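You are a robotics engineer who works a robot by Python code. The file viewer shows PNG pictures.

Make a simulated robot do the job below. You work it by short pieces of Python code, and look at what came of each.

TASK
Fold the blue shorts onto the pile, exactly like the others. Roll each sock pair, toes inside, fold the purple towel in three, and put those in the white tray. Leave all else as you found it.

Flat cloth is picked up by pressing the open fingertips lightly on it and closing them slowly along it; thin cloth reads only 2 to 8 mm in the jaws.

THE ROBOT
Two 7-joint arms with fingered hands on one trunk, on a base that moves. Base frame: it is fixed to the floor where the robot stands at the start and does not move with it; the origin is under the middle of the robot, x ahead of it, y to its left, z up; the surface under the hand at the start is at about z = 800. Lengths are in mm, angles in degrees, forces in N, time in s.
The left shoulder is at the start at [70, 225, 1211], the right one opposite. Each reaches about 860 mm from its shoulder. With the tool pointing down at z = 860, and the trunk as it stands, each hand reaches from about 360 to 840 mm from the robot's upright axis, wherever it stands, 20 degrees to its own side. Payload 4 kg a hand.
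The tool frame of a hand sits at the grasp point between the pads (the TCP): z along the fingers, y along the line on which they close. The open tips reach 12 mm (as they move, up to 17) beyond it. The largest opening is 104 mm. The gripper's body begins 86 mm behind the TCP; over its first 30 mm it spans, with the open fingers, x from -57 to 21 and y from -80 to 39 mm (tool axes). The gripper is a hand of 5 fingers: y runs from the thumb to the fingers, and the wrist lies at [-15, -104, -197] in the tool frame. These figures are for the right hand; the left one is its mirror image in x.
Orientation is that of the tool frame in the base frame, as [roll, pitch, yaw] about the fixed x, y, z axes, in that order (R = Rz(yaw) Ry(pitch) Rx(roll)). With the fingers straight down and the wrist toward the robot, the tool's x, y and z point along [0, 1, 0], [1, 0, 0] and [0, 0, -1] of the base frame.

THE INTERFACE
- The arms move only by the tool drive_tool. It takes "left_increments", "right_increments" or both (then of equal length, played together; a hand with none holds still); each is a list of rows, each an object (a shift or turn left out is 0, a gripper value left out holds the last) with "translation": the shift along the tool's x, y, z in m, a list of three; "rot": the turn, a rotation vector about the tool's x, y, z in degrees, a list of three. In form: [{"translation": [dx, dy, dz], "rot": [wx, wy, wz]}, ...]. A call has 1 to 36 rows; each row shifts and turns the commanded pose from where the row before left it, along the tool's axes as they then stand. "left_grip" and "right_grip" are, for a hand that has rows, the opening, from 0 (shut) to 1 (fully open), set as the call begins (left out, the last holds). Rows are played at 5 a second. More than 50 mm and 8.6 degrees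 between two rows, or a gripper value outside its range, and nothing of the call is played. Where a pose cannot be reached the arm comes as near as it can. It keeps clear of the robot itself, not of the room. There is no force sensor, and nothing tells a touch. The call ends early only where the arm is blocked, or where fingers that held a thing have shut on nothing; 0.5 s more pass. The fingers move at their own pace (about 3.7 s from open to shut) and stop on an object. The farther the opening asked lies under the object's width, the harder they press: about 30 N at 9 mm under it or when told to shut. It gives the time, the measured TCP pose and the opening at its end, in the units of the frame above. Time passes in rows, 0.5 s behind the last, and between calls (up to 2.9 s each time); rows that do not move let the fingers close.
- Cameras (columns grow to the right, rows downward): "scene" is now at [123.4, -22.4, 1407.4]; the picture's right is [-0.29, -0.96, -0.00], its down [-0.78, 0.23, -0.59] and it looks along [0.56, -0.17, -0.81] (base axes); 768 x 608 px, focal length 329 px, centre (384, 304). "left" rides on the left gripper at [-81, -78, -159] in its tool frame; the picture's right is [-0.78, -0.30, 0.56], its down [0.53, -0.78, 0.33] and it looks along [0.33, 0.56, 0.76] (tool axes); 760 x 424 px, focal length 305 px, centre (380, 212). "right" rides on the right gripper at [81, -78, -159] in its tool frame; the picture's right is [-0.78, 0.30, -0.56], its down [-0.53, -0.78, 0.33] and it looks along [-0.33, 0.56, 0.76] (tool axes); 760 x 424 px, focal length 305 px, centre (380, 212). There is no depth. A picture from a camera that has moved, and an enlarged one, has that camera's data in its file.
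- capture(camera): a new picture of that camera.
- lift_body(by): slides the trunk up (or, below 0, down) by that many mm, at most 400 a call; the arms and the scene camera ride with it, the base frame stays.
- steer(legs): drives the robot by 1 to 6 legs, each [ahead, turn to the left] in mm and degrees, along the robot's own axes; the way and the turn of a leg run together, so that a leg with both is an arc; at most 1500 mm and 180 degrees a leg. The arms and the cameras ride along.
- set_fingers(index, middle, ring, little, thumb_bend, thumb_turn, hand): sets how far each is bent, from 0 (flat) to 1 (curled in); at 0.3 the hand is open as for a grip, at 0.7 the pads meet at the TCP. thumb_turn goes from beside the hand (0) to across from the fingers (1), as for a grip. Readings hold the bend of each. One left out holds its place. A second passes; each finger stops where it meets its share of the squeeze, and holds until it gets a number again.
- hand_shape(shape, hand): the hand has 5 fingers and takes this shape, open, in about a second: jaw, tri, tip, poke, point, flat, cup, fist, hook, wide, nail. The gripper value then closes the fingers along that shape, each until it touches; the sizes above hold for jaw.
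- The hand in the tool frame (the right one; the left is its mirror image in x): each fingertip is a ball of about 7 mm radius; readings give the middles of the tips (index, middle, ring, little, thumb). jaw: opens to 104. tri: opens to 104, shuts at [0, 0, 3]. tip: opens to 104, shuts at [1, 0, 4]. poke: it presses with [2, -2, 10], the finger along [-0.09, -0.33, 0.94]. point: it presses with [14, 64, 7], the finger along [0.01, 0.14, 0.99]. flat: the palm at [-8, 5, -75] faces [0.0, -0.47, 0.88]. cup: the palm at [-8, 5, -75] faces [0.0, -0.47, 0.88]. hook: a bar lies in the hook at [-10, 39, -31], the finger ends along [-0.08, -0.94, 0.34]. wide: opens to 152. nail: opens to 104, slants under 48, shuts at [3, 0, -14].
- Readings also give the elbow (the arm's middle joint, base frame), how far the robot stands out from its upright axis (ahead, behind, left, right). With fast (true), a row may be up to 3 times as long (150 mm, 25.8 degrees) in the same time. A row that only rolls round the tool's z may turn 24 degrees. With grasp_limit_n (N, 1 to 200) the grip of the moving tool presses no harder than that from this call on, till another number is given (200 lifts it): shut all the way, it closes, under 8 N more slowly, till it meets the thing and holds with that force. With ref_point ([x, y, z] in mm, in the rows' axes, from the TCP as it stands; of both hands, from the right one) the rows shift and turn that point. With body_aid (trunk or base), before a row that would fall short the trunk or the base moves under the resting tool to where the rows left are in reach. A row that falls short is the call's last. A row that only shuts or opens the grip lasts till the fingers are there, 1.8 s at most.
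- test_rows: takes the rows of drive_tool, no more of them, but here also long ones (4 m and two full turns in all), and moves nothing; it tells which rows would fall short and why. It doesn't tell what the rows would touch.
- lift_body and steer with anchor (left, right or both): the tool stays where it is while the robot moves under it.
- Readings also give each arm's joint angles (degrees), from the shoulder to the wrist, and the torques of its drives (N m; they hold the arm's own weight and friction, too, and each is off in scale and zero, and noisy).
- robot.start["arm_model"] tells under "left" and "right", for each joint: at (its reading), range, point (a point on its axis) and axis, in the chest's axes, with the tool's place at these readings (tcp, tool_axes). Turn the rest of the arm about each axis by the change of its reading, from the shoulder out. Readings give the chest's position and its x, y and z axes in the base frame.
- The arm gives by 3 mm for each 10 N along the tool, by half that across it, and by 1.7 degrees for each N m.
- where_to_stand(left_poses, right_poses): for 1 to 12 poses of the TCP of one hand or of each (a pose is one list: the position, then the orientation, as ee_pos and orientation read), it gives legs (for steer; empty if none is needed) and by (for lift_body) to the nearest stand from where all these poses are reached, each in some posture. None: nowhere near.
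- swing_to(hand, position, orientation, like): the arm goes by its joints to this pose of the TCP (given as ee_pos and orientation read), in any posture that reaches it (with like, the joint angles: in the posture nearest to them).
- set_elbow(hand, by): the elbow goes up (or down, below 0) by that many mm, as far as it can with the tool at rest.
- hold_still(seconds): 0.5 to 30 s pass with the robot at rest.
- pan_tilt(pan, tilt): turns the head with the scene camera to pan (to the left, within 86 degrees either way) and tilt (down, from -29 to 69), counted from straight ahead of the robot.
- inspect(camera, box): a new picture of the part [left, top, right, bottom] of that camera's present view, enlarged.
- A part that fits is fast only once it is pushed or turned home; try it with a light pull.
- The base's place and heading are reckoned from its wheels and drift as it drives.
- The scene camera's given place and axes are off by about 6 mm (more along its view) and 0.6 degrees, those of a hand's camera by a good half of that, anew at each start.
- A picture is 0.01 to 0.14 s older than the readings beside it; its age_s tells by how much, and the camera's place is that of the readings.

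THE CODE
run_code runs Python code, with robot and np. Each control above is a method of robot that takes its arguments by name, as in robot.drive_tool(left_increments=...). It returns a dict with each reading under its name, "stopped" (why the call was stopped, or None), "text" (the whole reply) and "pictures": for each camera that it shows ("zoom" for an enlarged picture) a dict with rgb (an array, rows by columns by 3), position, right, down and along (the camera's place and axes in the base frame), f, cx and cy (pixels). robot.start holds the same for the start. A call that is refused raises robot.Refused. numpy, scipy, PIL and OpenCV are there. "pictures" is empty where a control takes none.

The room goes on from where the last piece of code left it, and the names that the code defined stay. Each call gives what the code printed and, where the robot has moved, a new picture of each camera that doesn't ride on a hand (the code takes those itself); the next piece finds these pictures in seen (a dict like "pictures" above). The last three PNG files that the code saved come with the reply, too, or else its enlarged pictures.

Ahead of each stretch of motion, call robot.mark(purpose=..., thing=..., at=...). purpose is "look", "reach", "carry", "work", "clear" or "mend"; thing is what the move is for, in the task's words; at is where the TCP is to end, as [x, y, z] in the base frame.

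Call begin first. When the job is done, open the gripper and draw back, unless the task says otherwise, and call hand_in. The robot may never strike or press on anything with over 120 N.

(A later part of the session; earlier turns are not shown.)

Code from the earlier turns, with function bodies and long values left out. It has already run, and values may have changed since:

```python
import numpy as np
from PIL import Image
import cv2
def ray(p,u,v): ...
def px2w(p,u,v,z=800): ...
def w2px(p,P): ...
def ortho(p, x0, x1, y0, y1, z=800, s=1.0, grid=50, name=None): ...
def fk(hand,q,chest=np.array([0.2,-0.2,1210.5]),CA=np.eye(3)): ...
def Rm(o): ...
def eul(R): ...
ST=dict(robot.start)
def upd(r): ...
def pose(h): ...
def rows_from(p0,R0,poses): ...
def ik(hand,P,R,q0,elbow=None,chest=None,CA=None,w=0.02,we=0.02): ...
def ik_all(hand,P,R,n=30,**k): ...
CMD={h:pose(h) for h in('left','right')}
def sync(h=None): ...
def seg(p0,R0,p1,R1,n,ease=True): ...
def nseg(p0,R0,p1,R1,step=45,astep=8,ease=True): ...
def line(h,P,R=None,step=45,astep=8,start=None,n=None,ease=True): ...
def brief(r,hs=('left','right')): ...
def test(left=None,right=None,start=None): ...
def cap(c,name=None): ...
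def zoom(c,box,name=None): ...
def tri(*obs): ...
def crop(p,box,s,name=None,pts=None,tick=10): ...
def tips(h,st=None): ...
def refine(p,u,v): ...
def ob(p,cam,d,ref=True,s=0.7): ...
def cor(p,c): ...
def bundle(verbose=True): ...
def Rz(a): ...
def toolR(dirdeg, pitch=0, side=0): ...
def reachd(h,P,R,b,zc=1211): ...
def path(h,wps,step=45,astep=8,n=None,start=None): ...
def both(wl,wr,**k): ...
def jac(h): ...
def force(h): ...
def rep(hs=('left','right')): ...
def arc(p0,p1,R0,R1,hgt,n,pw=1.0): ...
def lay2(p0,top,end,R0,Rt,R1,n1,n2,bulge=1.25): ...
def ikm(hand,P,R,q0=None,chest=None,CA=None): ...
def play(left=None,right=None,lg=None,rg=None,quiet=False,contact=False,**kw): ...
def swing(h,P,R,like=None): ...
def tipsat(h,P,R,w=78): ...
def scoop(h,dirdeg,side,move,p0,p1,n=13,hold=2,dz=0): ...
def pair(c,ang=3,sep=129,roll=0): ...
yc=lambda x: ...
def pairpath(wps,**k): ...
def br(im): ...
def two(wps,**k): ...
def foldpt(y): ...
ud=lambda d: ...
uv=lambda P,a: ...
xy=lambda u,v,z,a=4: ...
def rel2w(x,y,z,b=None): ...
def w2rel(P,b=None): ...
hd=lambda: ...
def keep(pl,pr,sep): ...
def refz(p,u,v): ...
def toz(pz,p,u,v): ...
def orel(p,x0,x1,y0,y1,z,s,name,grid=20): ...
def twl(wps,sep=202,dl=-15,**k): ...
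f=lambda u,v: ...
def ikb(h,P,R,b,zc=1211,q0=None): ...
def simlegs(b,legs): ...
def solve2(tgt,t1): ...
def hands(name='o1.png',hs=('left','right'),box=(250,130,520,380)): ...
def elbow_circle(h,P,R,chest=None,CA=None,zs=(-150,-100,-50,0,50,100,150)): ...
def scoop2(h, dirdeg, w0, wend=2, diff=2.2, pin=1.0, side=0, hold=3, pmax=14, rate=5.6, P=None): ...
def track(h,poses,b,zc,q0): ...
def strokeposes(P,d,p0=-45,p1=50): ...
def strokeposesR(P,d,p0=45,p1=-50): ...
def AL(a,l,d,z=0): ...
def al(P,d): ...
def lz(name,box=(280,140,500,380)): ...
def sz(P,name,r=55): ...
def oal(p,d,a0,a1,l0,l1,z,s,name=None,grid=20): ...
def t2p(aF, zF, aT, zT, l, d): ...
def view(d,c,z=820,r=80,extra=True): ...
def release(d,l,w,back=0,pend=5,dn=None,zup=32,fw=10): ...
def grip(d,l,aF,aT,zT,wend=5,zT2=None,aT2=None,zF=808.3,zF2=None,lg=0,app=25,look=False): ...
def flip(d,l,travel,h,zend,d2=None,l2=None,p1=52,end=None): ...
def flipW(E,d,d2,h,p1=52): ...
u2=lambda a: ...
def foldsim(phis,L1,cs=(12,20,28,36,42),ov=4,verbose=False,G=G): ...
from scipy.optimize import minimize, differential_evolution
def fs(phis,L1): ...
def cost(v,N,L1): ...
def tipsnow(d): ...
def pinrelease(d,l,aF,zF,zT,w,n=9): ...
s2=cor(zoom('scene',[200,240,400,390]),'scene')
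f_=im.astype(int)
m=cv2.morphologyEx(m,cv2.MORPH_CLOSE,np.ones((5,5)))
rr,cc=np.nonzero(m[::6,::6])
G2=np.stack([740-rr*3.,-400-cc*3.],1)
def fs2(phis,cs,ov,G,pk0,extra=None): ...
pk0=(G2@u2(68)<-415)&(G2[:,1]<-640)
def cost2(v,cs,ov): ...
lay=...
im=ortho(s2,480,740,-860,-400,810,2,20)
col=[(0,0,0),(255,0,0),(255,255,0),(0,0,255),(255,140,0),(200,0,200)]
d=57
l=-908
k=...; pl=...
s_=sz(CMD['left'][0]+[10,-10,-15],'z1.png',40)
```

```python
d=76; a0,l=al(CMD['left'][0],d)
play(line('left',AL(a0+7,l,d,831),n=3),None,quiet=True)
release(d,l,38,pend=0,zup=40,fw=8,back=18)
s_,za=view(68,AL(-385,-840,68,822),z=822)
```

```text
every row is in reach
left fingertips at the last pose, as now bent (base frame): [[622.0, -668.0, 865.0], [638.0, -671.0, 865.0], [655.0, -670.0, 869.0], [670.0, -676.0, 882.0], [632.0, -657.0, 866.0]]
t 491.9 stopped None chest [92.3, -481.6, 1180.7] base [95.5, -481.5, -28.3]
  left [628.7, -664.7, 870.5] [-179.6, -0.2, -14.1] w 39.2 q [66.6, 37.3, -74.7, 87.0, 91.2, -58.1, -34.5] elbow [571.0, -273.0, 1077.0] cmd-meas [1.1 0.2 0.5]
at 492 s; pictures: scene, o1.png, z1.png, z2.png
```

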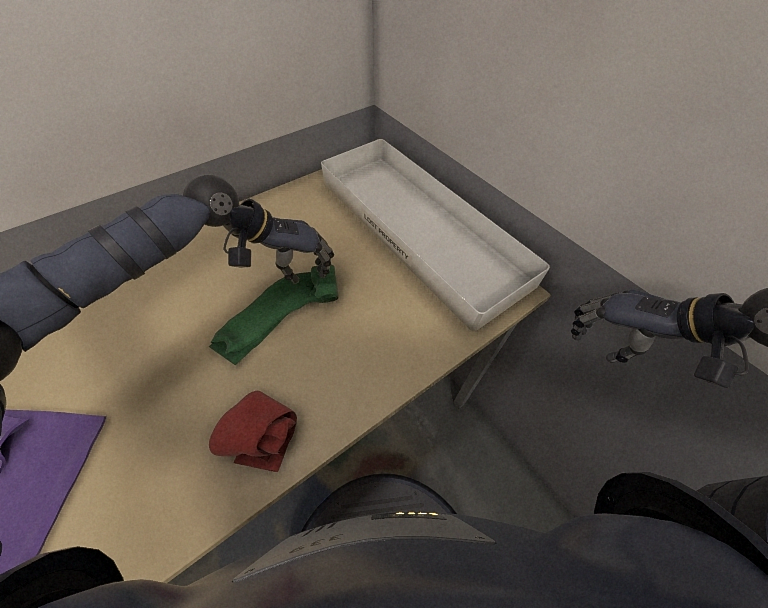

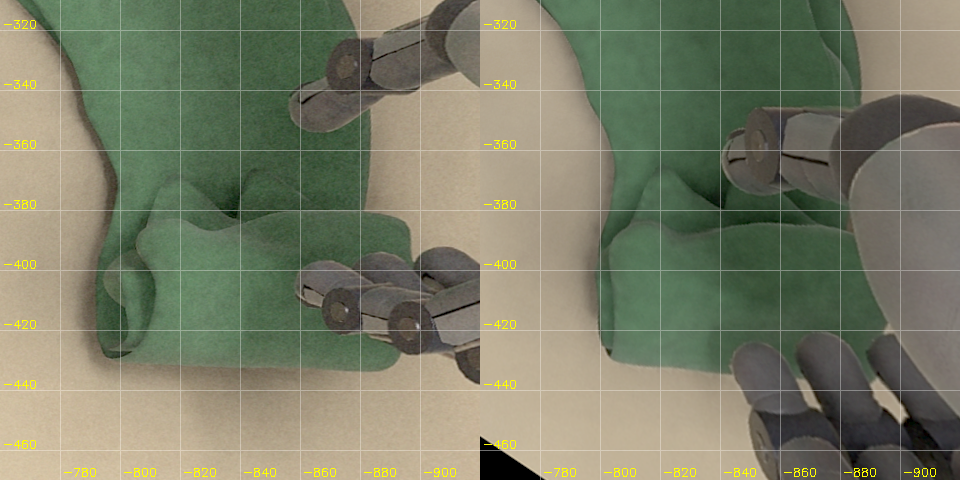

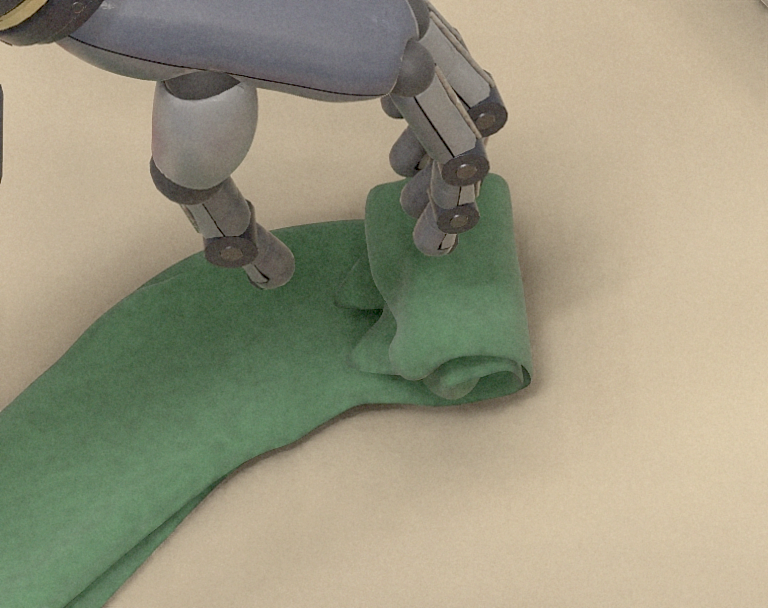

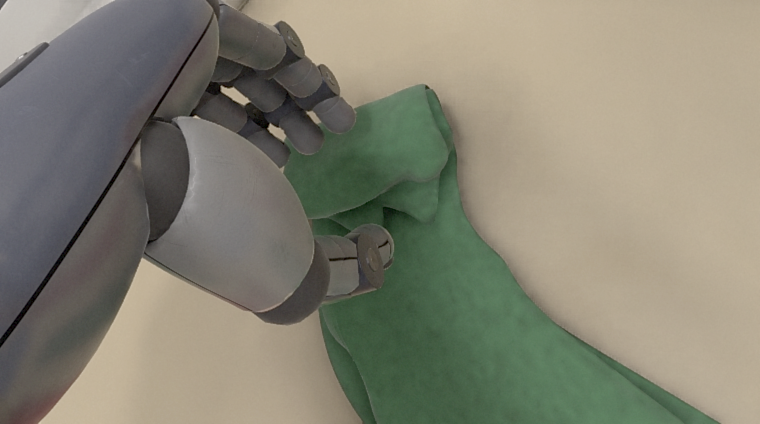

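```python
d=68;l=-836
if grip(d,l,-446,-399,825,wend=12,zF=808.3,app=30):
    lz('o1.png',(240,100,560,420)); print(al(CMD['left'][0],68))
    pl=flipW(AL(-322,-823,68,843),68,84,866,52); k=int(len(pl)*0.45)
    r=test(pl,None)
    if 'every row' in r['text']:
        play(pl,None); rep(('left',))
        lz('o2.png',(240,100,560,420)); s_=sz(CMD['left'][0]+[10,-10,-15],'z1.png',40); oal(s_,68,-410,-250,-920,-760,824,3,'o1.png')
```

```text
w0 35 p -20
every row is in reach
left fingertips at the last pose, as now bent (base frame): [[608.0, -709.0, 799.0], [623.0, -715.0, 799.0], [637.0, -724.0, 802.0], [647.0, -738.0, 810.0], [628.0, -673.0, 833.0]]
left z [614.4, -706.6, 819.7] d [-2.  -0.5 -0.4] F [-7.1  5.1  3.9] w 36.8 tips [[-6.2, 24.4, 3.9], [10.2, 25.0, 3.7], [0.5, -25.7, 3.1]]
left z [619.3, -695.1, 818.7] d [-1.6 -0.2 -0.8] F [-4.9  2.7 -0.8] w 0.0 tips [[-6.6, 4.1, 5.1], [11.3, 5.8, 4.1], [-0.2, -14.7, 4.8]]
[-411.7 -836. ]
every row is in reach
left fingertips at the last pose, as now bent (base frame): [[633.0, -613.0, 843.0], [651.0, -614.0, 844.0], [668.0, -611.0, 842.0], [685.0, -603.0, 851.0], [642.0, -601.0, 829.0]]
t 499.5 stopped None chest [92.4, -481.5, 1179.6] base [95.5, -481.5, -28.3]
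  left [641.1, -607.1, 842.3] [128.0, -0.1, -6.0] w 0.0 q [21.7, 41.0, -34.1, 79.0, 142.8, -51.2, -101.8] elbow [455.0, -185.0, 947.0] cmd-meas [1.3 0.2 0.7]
left z [641.1, -607.1, 842.3] d [-1.3 -0.2 -0.7] F [  6.6 -19.4  -2.4] w 0.0 tips [[-7.7, 5.9, 5.4], [10.3, 6.8, 5.2], [-0.3, -11.6, 3.4]]
at 500 s; pictures: scene, o2.png, z1.png, o1.png
```

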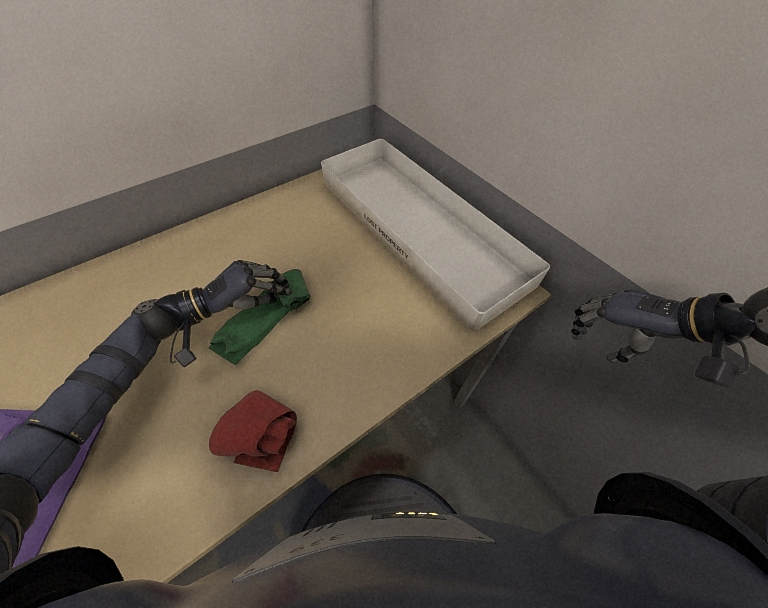

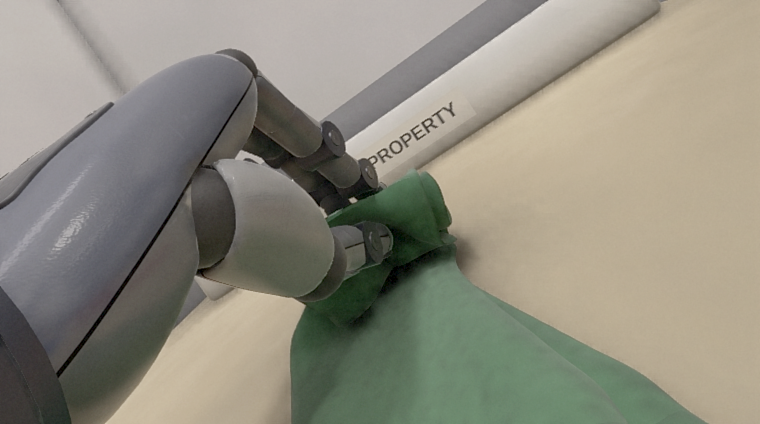

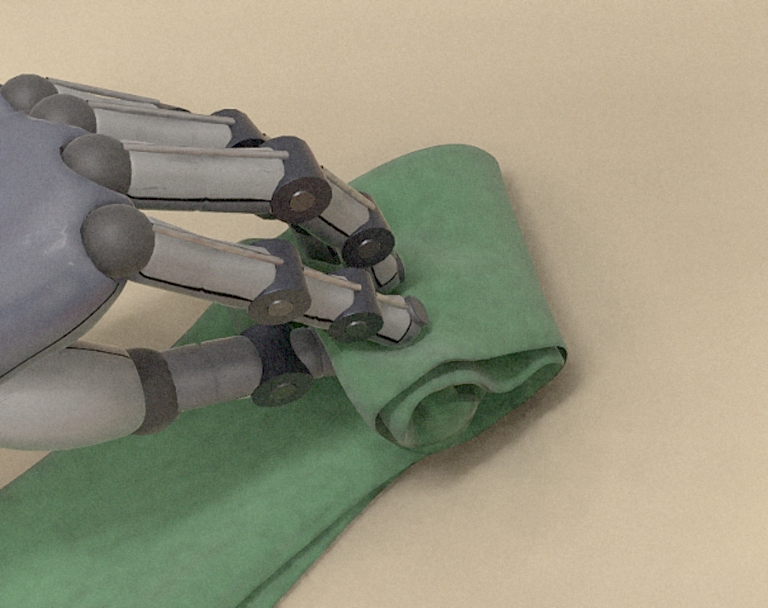

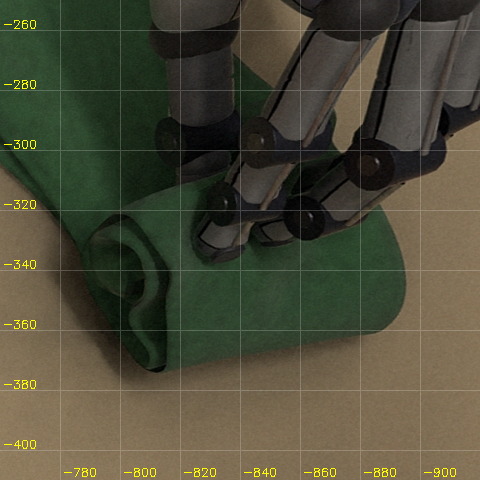

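```python
d=84; a0,l=al(CMD['left'][0],d)
play(line('left',AL(a0+5,l,d,835),n=3),None,quiet=True)
release(d,l,44,pend=0,zup=44,fw=8,back=20)
s_,za=view(84,AL(a0-15,l-8,84,826),z=826); print(a0,l)
```

```text
every row is in reach
left fingertips at the last pose, as now bent (base frame): [[631.0, -622.0, 873.0], [650.0, -625.0, 873.0], [668.0, -620.0, 878.0], [683.0, -624.0, 890.0], [641.0, -605.0, 874.0]]
t 503.5 stopped None chest [92.4, -482.0, 1179.6] base [95.5, -481.5, -28.3]
  left [639.5, -617.3, 878.0] [-179.7, -0.1, -5.9] w 44.5 q [63.3, 45.9, -70.6, 94.9, 87.2, -57.3, -26.5] elbow [560.0, -223.0, 1076.0] cmd-meas [1.9 0.3 1. ]
-536.3758099295293 -702.3631471841627
at 504 s; pictures: scene, o1.png, z1.png, z2.png
```

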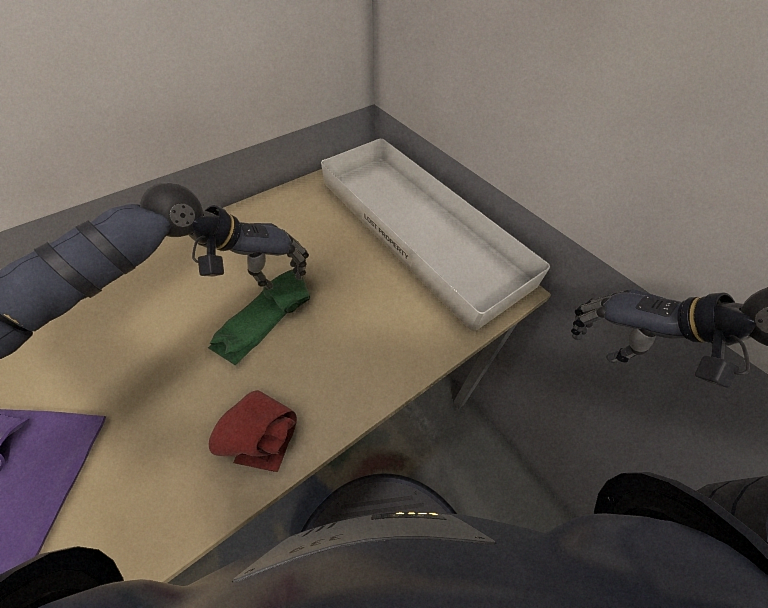

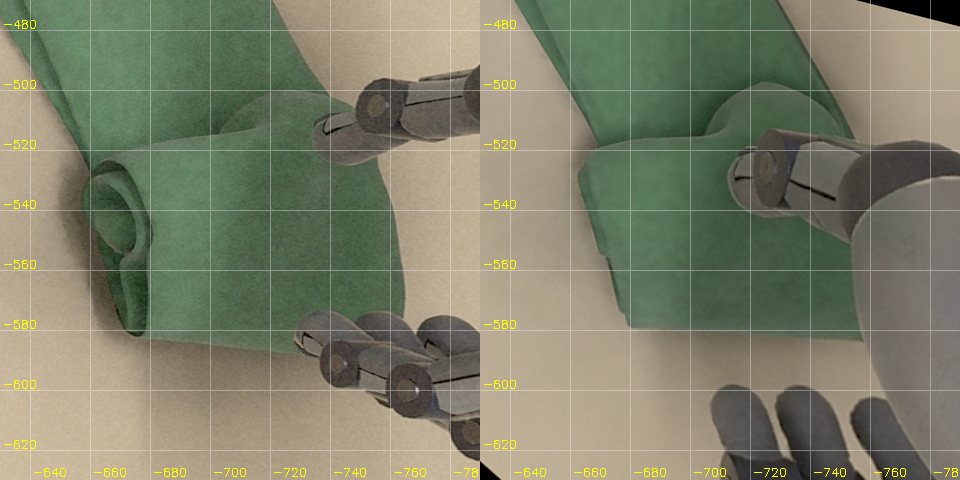

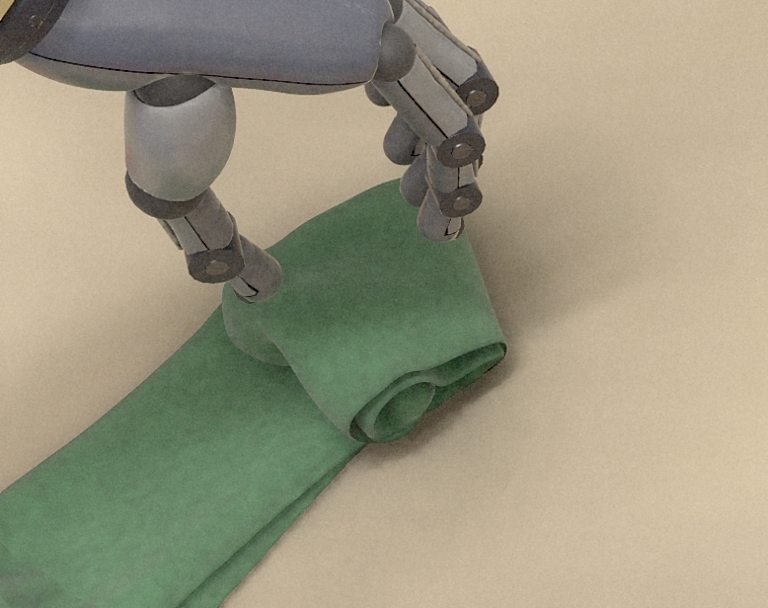

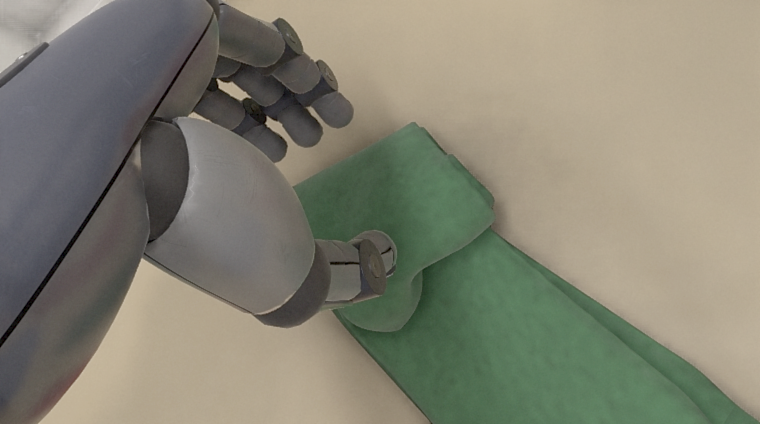

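```python
d=84;l=-712
if grip(d,l,-596,-543,826,wend=14,zF=808.3,app=32):
    lz('o1.png',(240,100,560,420)); print(al(CMD['left'][0],84))
    pl=flipW(AL(-459,-674,84,851),84,114,874,50); k=int(len(pl)*0.45)
    r=test(pl,None)
    if 'every row' in r['text']:
        play(pl,None); rep(('left',)); print(al(CMD['left'][0],112))
        lz('o2.png',(240,100,560,420)); s_=sz(CMD['left'][0]+[10,-10,-15],'z1.png',48); oal(s_,112,-820,-640,-470,-290,828,3,'o1.png')
```

```text
w0 41 p -18
every row is in reach
left fingertips at the last pose, as now bent (base frame): [[640.0, -647.0, 798.0], [657.0, -649.0, 798.0], [674.0, -654.0, 800.0], [688.0, -664.0, 809.0], [651.0, -603.0, 835.0]]
left z [646.4, -642.8, 820.4] d [-2.  -0.8 -0.3] F [-6.2  1.8  3.4] w 42.5 tips [[-6.4, 26.5, 3.8], [10.3, 27.6, 4.3], [0.4, -29.4, 3.5]]
left z [647.9, -628.5, 818.8] d [-2.  -0.6 -1.3] F [-6.7  1.9  0.8] w 0.0 tips [[-6.5, 3.5, 4.1], [11.4, 4.4, 5.1], [0.1, -16.3, 4.1]]
[-556.5 -712. ]
every row is in reach
left fingertips at the last pose, as now bent (base frame): [[618.0, -536.0, 851.0], [634.0, -528.0, 852.0], [647.0, -516.0, 850.0], [657.0, -502.0, 860.0], [619.0, -522.0, 837.0]]
t 511.4 stopped None chest [92.3, -481.5, 1181.0] base [95.5, -481.5, -28.3]
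  left [620.4, -527.0, 850.5] [130.1, -0.2, 23.7] w 0.0 q [-14.2, 41.1, -7.5, 109.4, 128.4, -19.9, -92.7] elbow [325.0, -107.0, 934.0] cmd-meas [1.9 0.1 0.5]
left z [620.4, -527.0, 850.5] d [-1.9 -0.1 -0.5] F [ 25.7 -40.5  -6.6] w 0.0 tips [[-4.9, 5.8, 4.7], [9.6, 5.1, 4.1], [0.6, -12.1, 2.9]]
[-721.7 -379.6]
at 512 s; pictures: scene, o2.png, z1.png, o1.png
```

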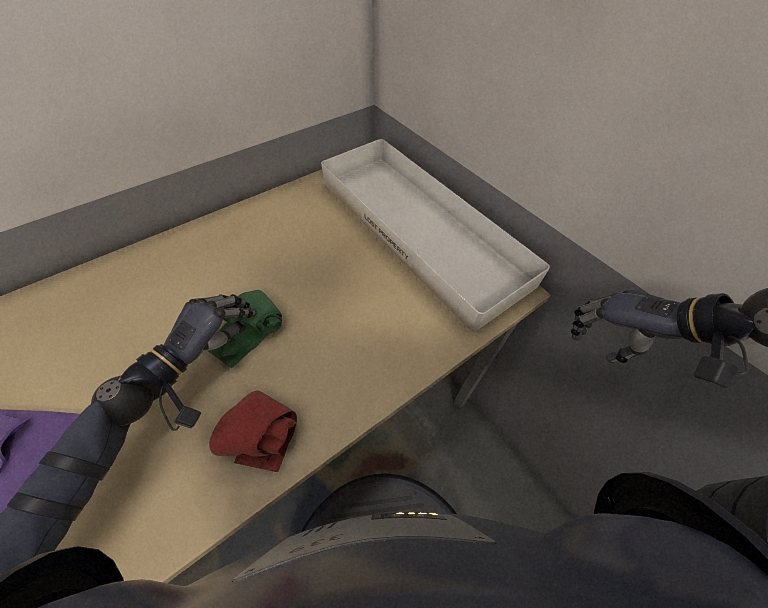

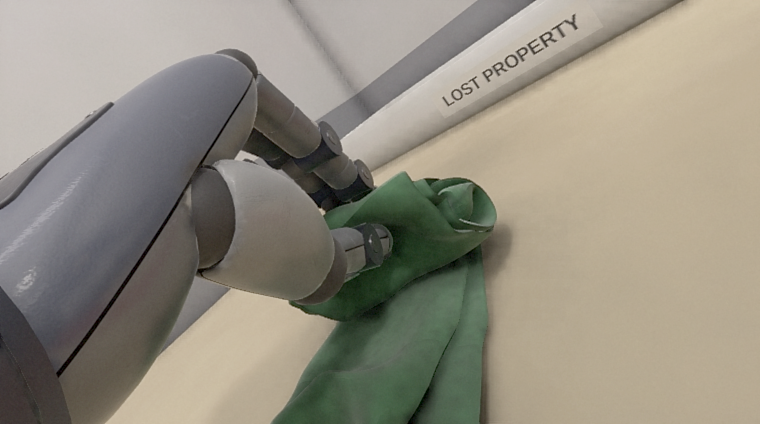

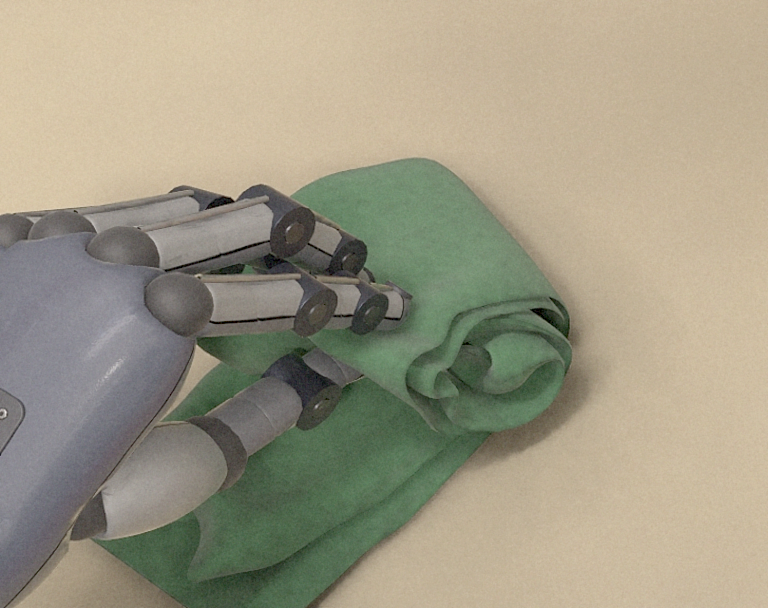

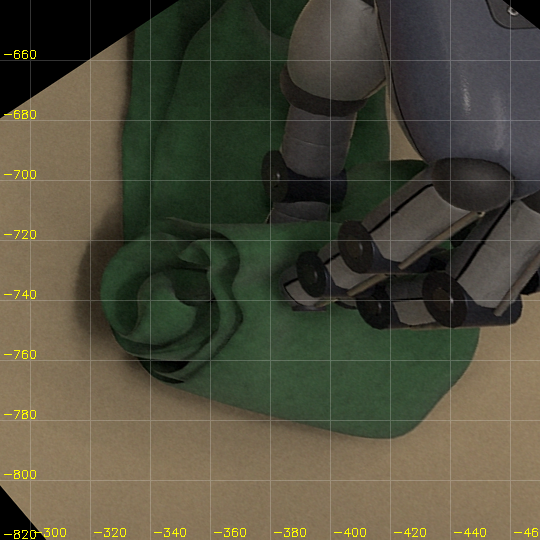

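```python
d=114; a0,l=al(CMD['left'][0],d)
play(line('left',AL(a0+5,l-3,d,841),n=3),None,quiet=True); l-=3
release(d,l,52,pend=0,zup=48,fw=8,back=24,dn=106)
c=CMD['left'][0]*[1,1,0]+[8,0,828]
s_,za=view(108,c,z=828,r=100); print(al(CMD['left'][0],108))
```

```text
every row is in reach
left fingertips at the last pose, as now bent (base frame): [[626.0, -546.0, 883.0], [641.0, -541.0, 883.0], [656.0, -531.0, 887.0], [671.0, -529.0, 900.0], [626.0, -528.0, 885.0]]
t 518.8 stopped None chest [92.7, -482.3, 1180.5] base [95.5, -481.5, -28.3]
  left [629.9, -539.5, 888.6] [-180.0, -0.2, 16.1] w 50.5 q [28.5, 45.8, -26.9, 113.4, 61.4, -75.1, -7.3] elbow [482.0, -174.0, 981.0] cmd-meas [0.9 0.8 0.4]
[-707.3 -433.5]
at 519 s; pictures: scene, o1.png, z1.png, z2.png
```

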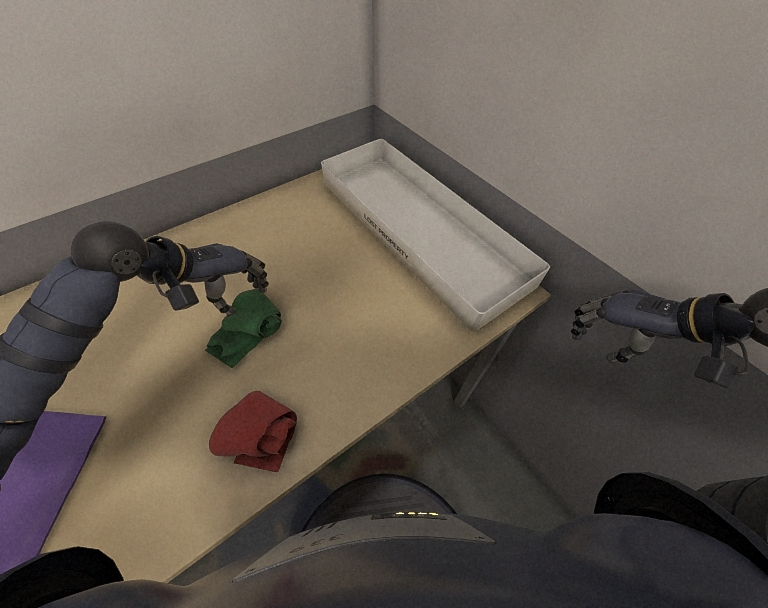

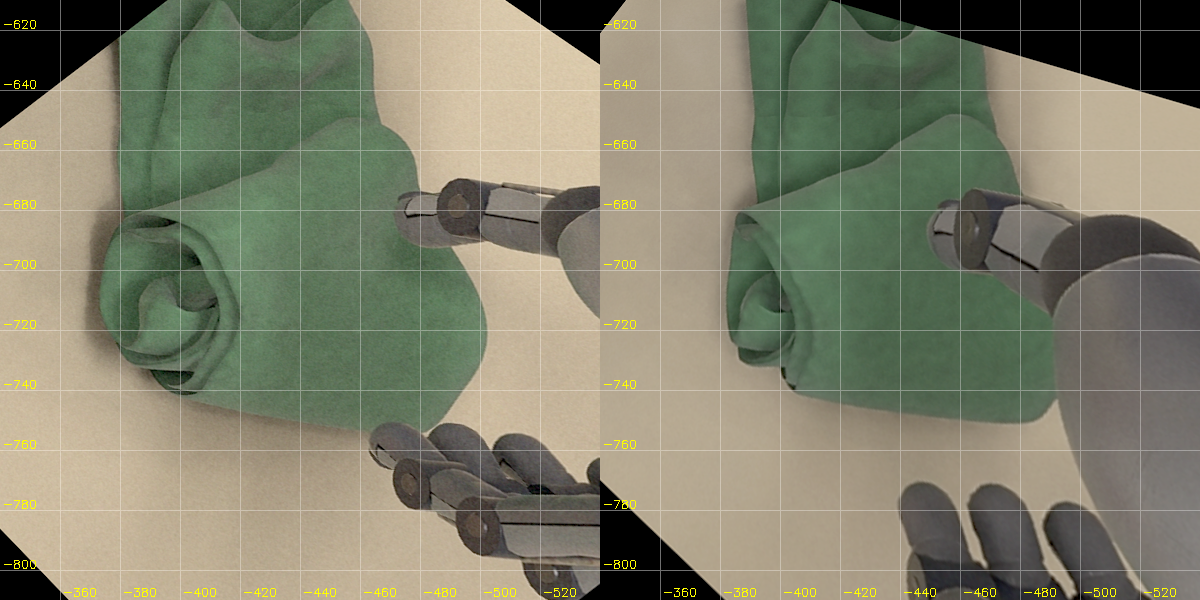

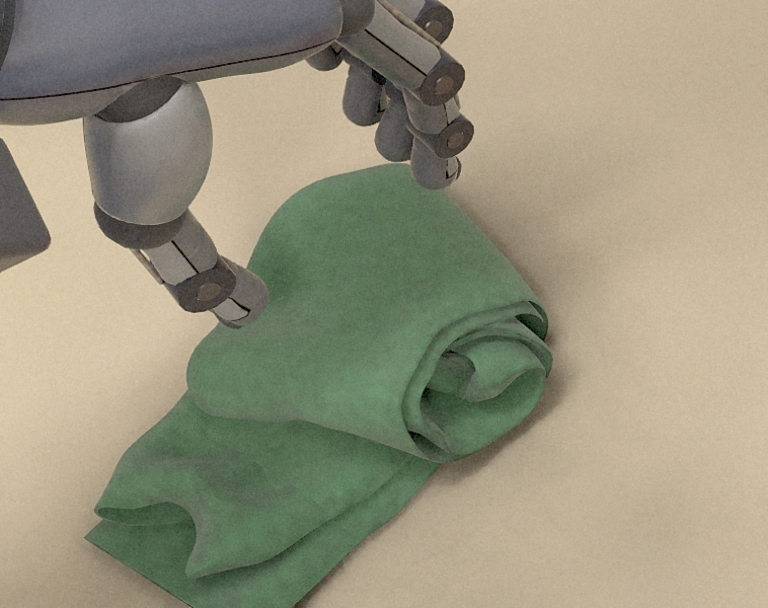

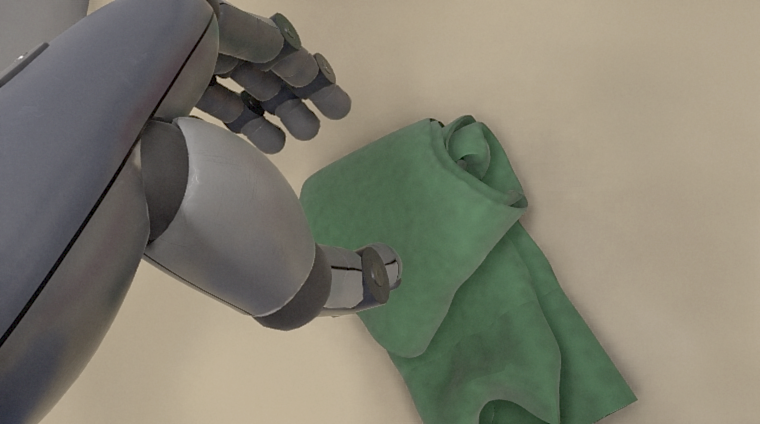

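```python
d=105
c=AL(-747,-434,108); a_r,l=al(c,d); print(a_r,l)
if grip(d,l,a_r-13,a_r+48,829,wend=18,zF=808.3,app=36):
    lz('o1.png',(240,100,560,420)); print(al(CMD['left'][0],108))
    pl=flipW(AL(-606,-428,108,856),105,114,884,50); k=int(len(pl)*0.45)
    r=test(pl,None)
    if 'every row' in r['text']:
        play(pl,None); rep(('left',)); print(al(CMD['left'][0],112))
        lz('o2.png',(240,100,560,420)); s_=sz(CMD['left'][0]+[10,-10,-15],'z1.png',52); oal(s_,108,-700,-520,-520,-340,830,3,'o1.png')
```

```text
-723.2624574522293 -472.500177396964
w0 50 p -19
every row is in reach
left fingertips at the last pose, as now bent (base frame): [[634.0, -568.0, 797.0], [650.0, -564.0, 797.0], [667.0, -563.0, 799.0], [684.0, -567.0, 808.0], [627.0, -517.0, 840.0]]
left z [637.5, -561.0, 822.0] d [-1.9 -0.4 -0.2] F [-0.5 -5.6  3.9] w 50.0 tips [[-5.9, 32.0, 4.1], [10.9, 31.8, 3.6], [0.3, -32.4, 3.8]]
left z [633.3, -545.1, 821.2] d [-1.7 -0.7 -0.3] F [-0.5 -2.8  2.1] w 0.8 tips [[-7.2, 5.1, 5.3], [11.4, 4.7, 5.1], [0.2, -20.5, 3.5]]
[-714.  -435.7]
every row is in reach
left fingertips at the last pose, as now bent (base frame): [[589.0, -453.0, 856.0], [606.0, -446.0, 856.0], [619.0, -434.0, 856.0], [629.0, -420.0, 865.0], [589.0, -436.0, 837.0]]
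t 526.7 stopped None chest [92.3, -481.6, 1180.4] base [95.5, -481.5, -28.3]
  left [592.8, -444.2, 855.7] [129.9, -0.1, 24.1] w 0.0 q [-28.2, 28.3, 17.3, 113.0, 118.0, -41.0, -86.5] elbow [232.0, -118.0, 918.0] cmd-meas [1.5 0.1 0.3]
left z [592.8, -444.2, 855.7] d [-1.5 -0.1 -0.3] F [ 34.2 -33.7  -6.1] w 0.0 tips [[-9.6, 5.2, 5.2], [12.1, 4.8, 5.3], [0.0, -18.2, 4.2]]
[-634.4 -384.7]
at 527 s; pictures: scene, o2.png, z1.png, o1.png
```

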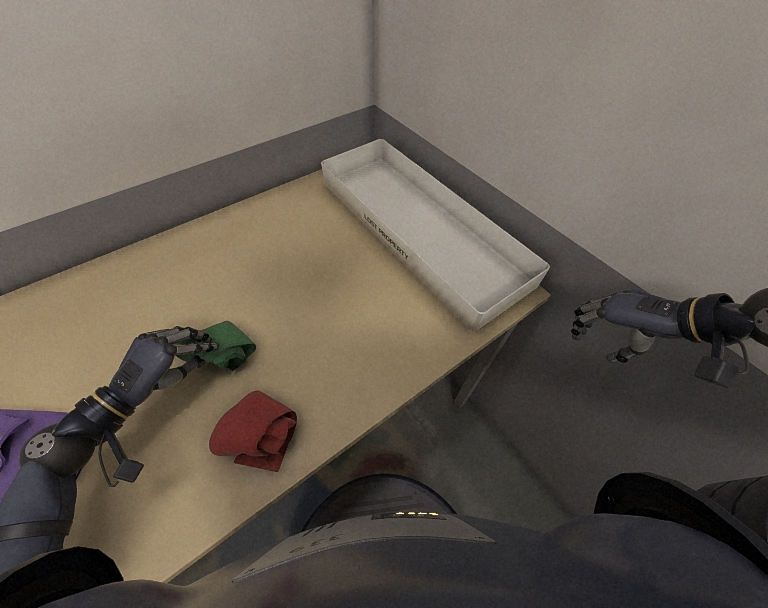

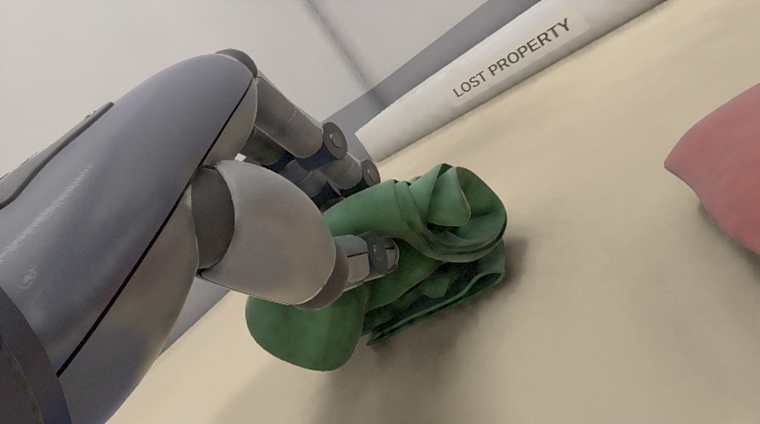

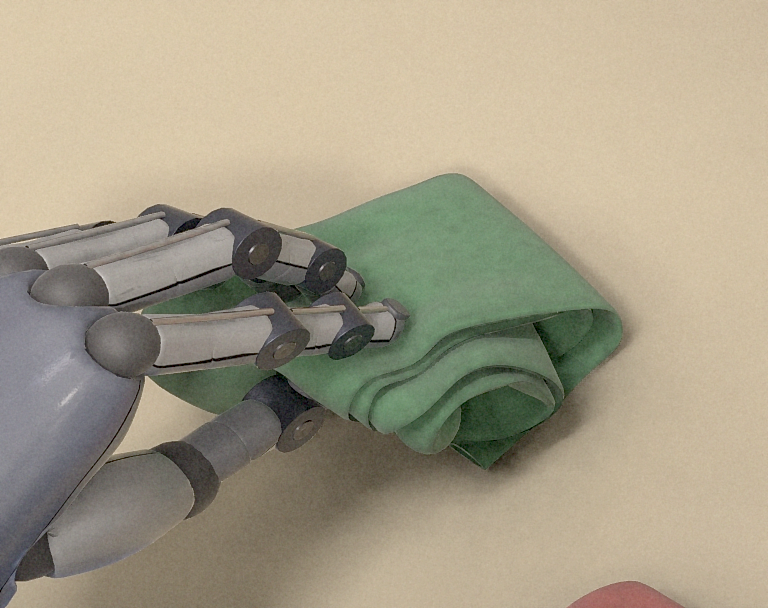

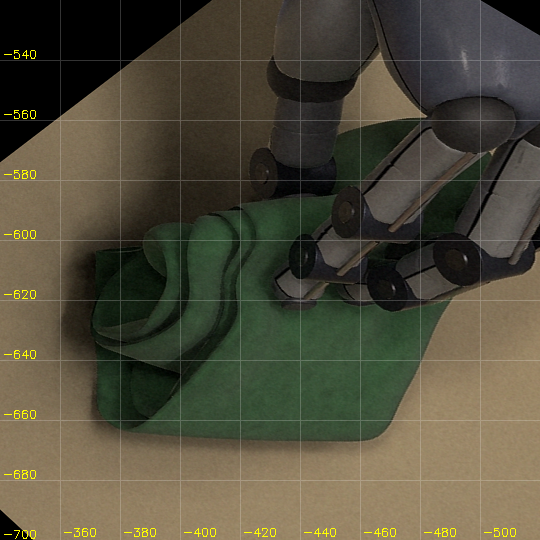

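```python
d=114; a0,l=al(CMD['left'][0],d)
play(line('left',AL(a0-12,l,d,845),n=4),None,quiet=True)
robot.mark(purpose='clear',thing='green sock roll',at=[600,-400,930])
a0,l=al(CMD['left'][0],d); z=CMD['left'][0][2]
pl=line('left',AL(a0+9,l,d,z+13),toolR(d-180,47),n=4,ease=False)
pl+=path('left',[(AL(a0+17,l,d,z+34),toolR(d-180,34)),(np.array([600,-400,935.]),toolR(-66,5))],start=pl[-1],step=22,astep=8.4)
r=test(pl,None)
if 'every row' in r['text']:
    play(pl,None,lg=60/104)
    s_=sz(np.array([520,-460,825.]),'z1.png',85); ortho(s_,330,700,-560,-360,828,2.4,20,'o1.png')
    a=cap('left'); Image.fromarray(br(a['rgb'])).save('l.png')
```

```text
every row is in reach
left fingertips at the last pose, as now bent (base frame): [[592.0, -409.0, 930.0], [612.0, -401.0, 929.0], [624.0, -390.0, 934.0], [638.0, -384.0, 947.0], [591.0, -384.0, 929.0]]
t 533.8 stopped None chest [92.5, -481.8, 1181.0] base [95.5, -481.5, -28.3]
  left [598.2, -401.0, 934.8] [175.2, -0.2, 24.0] w 58.2 q [-41.1, 80.4, 33.0, 129.6, 82.3, -46.5, -5.2] elbow [400.0, -20.0, 1137.0] cmd-meas [1.8 1.  0.2]
at 534 s; pictures: scene, z1.png, o1.png, l.png
```

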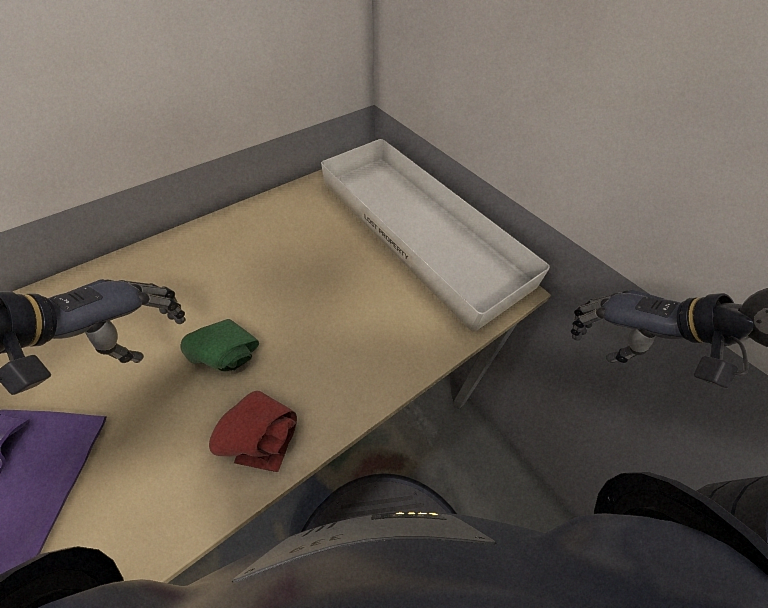

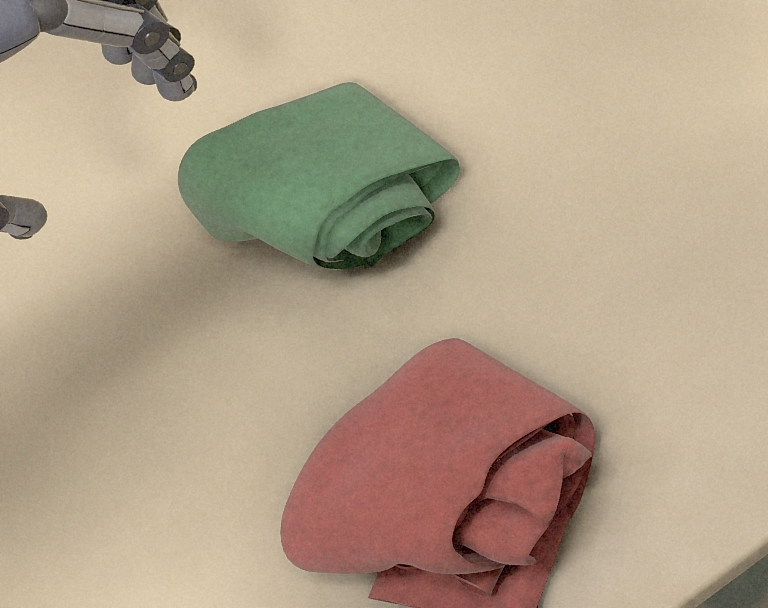

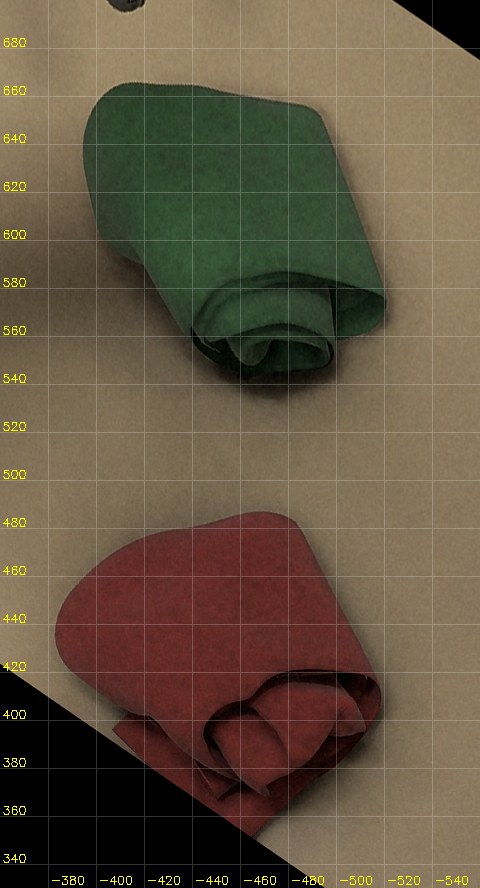

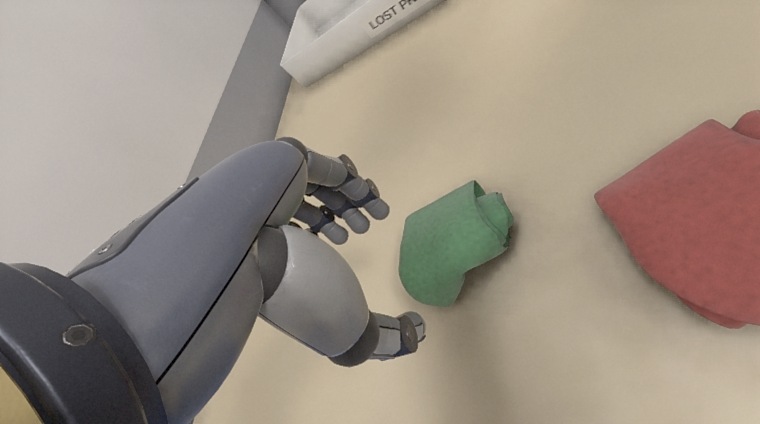

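```python
robot.mark(purpose='reach',thing='near edge of the purple towel',at=[505,-158,860])
r=upd(robot.lift_body(by=60))
r=upd(robot.steer(legs=[[151,78.5]])); print(r['stopped']); sync(); brief(r); print(ST['chest axes'])
```

```text
None
t 538.8 stopped None chest [230.9, -457.2, 1240.9] base [232.2, -459.7, 46.9]
  left [285.2, 52.4, 995.1] [175.1, -0.2, 98.9] w 58.2 q [-41.0, 80.3, 32.9, 129.6, 82.4, -46.4, -5.3] elbow [-134.0, -39.0, 1196.0] cmd-meas [0. 0. 0.]
  right [755.9, -483.0, 939.1] [179.8, 0.0, 171.8] w 43.8 q [89.6, 109.4, -111.3, 125.0, 94.6, -37.8, -28.0] elbow [610.0, -845.0, 1234.0] cmd-meas [0. 0. 0.]
[[0.686, 0.7276, -0.0001], [-0.7276, 0.686, 0.0002], [0.0002, -0.0001, 1.0]]
at 539 s; pictures: scene
```

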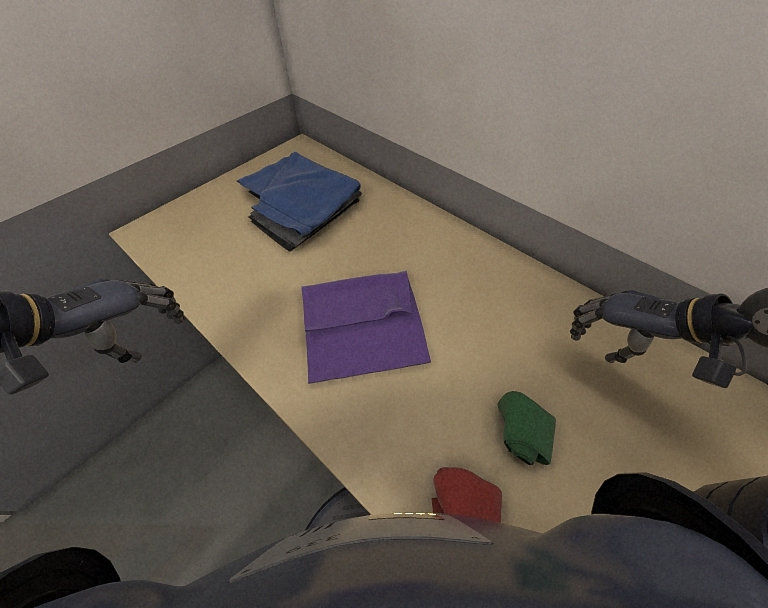

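```python
zt=cor(zoom('scene',[280,255,450,395],'z1.png'),'scene')
oal(zt,52,140,460,-650,-330,803,2.8,'o1.png')
zp=zoom('scene',[225,135,375,260],'z2.png')
```

```text
at 539 s; pictures: z1.png, o1.png, z2.png
```

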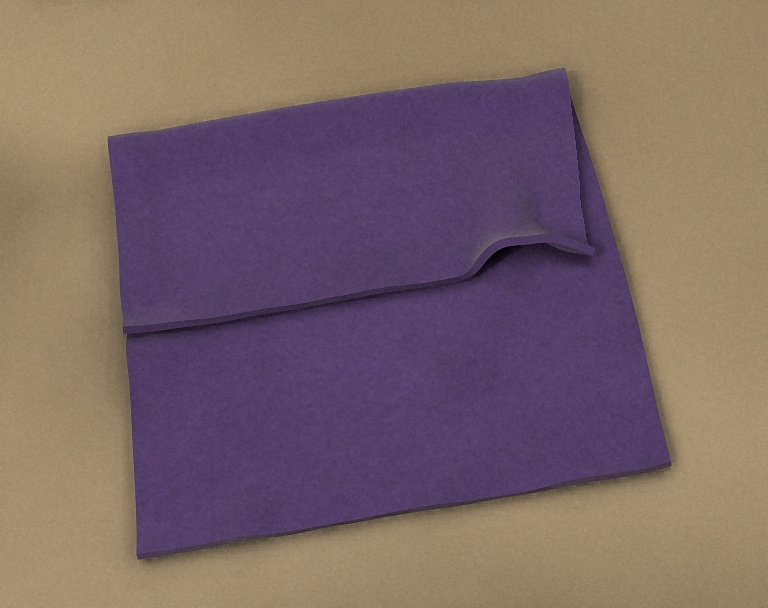

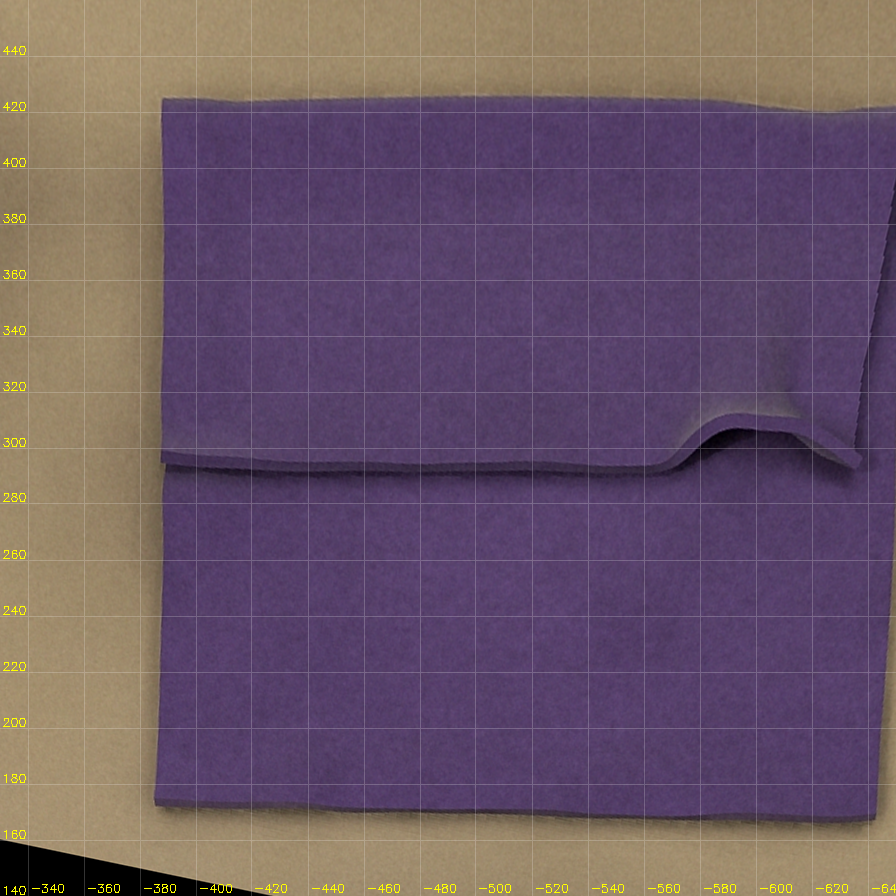

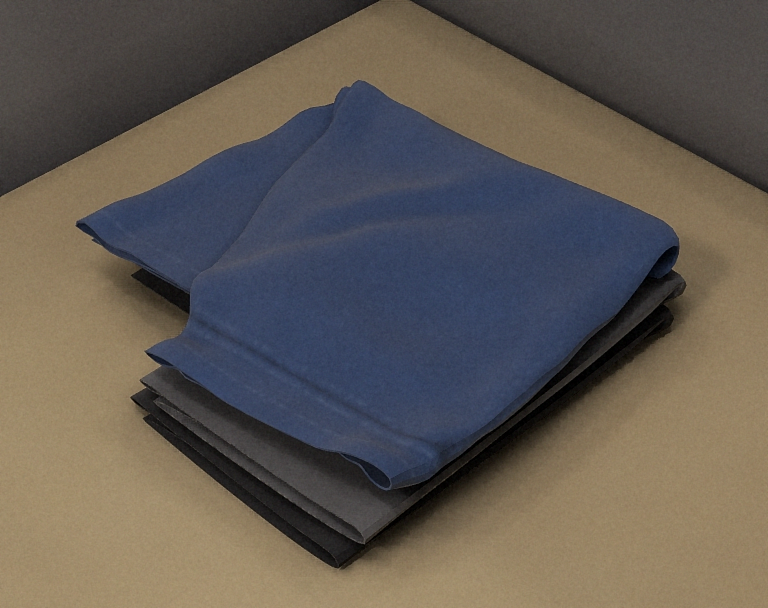

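```python
r=upd(robot.lift_body(by=-45)); sync()
dl,dr=40,64
W0=32
def tcp_from_thumb(a,l,dirdeg,w): return AL(a,l,52)+ud(dirdeg)*(w/2+7.3)
gl=tcp_from_thumb(172.3-10,-405,dl,W0); gr=tcp_from_thumb(167.5-10,-624,dr,W0)
RL=toolR(dl,4.5);RR=toolR(dr,4.5)
pl,pr=both([(gl+[-15,25,880],RL),(gl+[0,0,838],RL)],[(gr+[30,-20,885],RR),(gr+[0,0,838],RR)],step=38)
print(len(pl)); r=test(pl+[(gl+[0,0,811],toolR(dl,14))],pr+[(gr+[0,0,811],toolR(dr,14))])
o=track('left',pl[::2],ST['robot x, y, heading'],1196,ST['left_joint angles']); print(o[-1])
o=track('right',pr[::2],ST['robot x, y, heading'],1196,ST['right_joint angles']); print(o[-1], min(x[2][1] for x in o))
if 'every row' in r['text']:
    play(pl,pr,lg=W0/104,rg=W0/104)
    a=cor(cap('left'),'left');b=cor(cap('right'),'right')
    ia=oal(a,52,120,260,-480,-340,803,3.5);ib=oal(b,52,120,260,-690,-550,803,3.5)
    Image.fromarray(br(np.hstack([ia,ib]))).save('o1.png')
```

```text
11
every row is in reach
left fingertips at the last pose, as now bent (base frame): [[469.0, -87.0, 817.0], [458.0, -74.0, 816.0], [446.0, -62.0, 819.0], [437.0, -52.0, 832.0], [409.0, -130.0, 800.0]]
right fingertips at the last pose, as now bent (base frame): [[606.0, -210.0, 814.0], [621.0, -218.0, 814.0], [635.0, -226.0, 818.0], [649.0, -234.0, 830.0], [586.0, -265.0, 801.0]]
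(array([-66, 147,  31, 137,  18, -53, 128]), np.float64(53.4), array([ 171.,   55., 1295.]), 0)
(array([  72,   49, -110,  133,   14,  -68,   87]), np.float64(0.0), array([ 765., -568., 1117.]), 11) -842.0
t 543.3 stopped None chest [230.8, -456.8, 1195.8] base [232.2, -459.7, 46.9]
  left [436.9, -106.7, 837.2] [175.5, 0.2, 130.1] w 34.0 q [9.3, 27.4, -46.2, 133.6, -3.7, -89.3, 46.7] elbow [56.0, -111.0, 902.0] cmd-meas [0.  0.2 0.8]
  right [598.5, -239.1, 837.1] [175.6, 0.1, 154.1] w 32.5 q [75.5, 48.6, -114.2, 133.0, 13.9, -66.6, 90.3] elbow [766.0, -560.0, 1130.0] cmd-meas [ 0.4 -0.   0.9]
at 543 s; pictures: scene, o1.png
```

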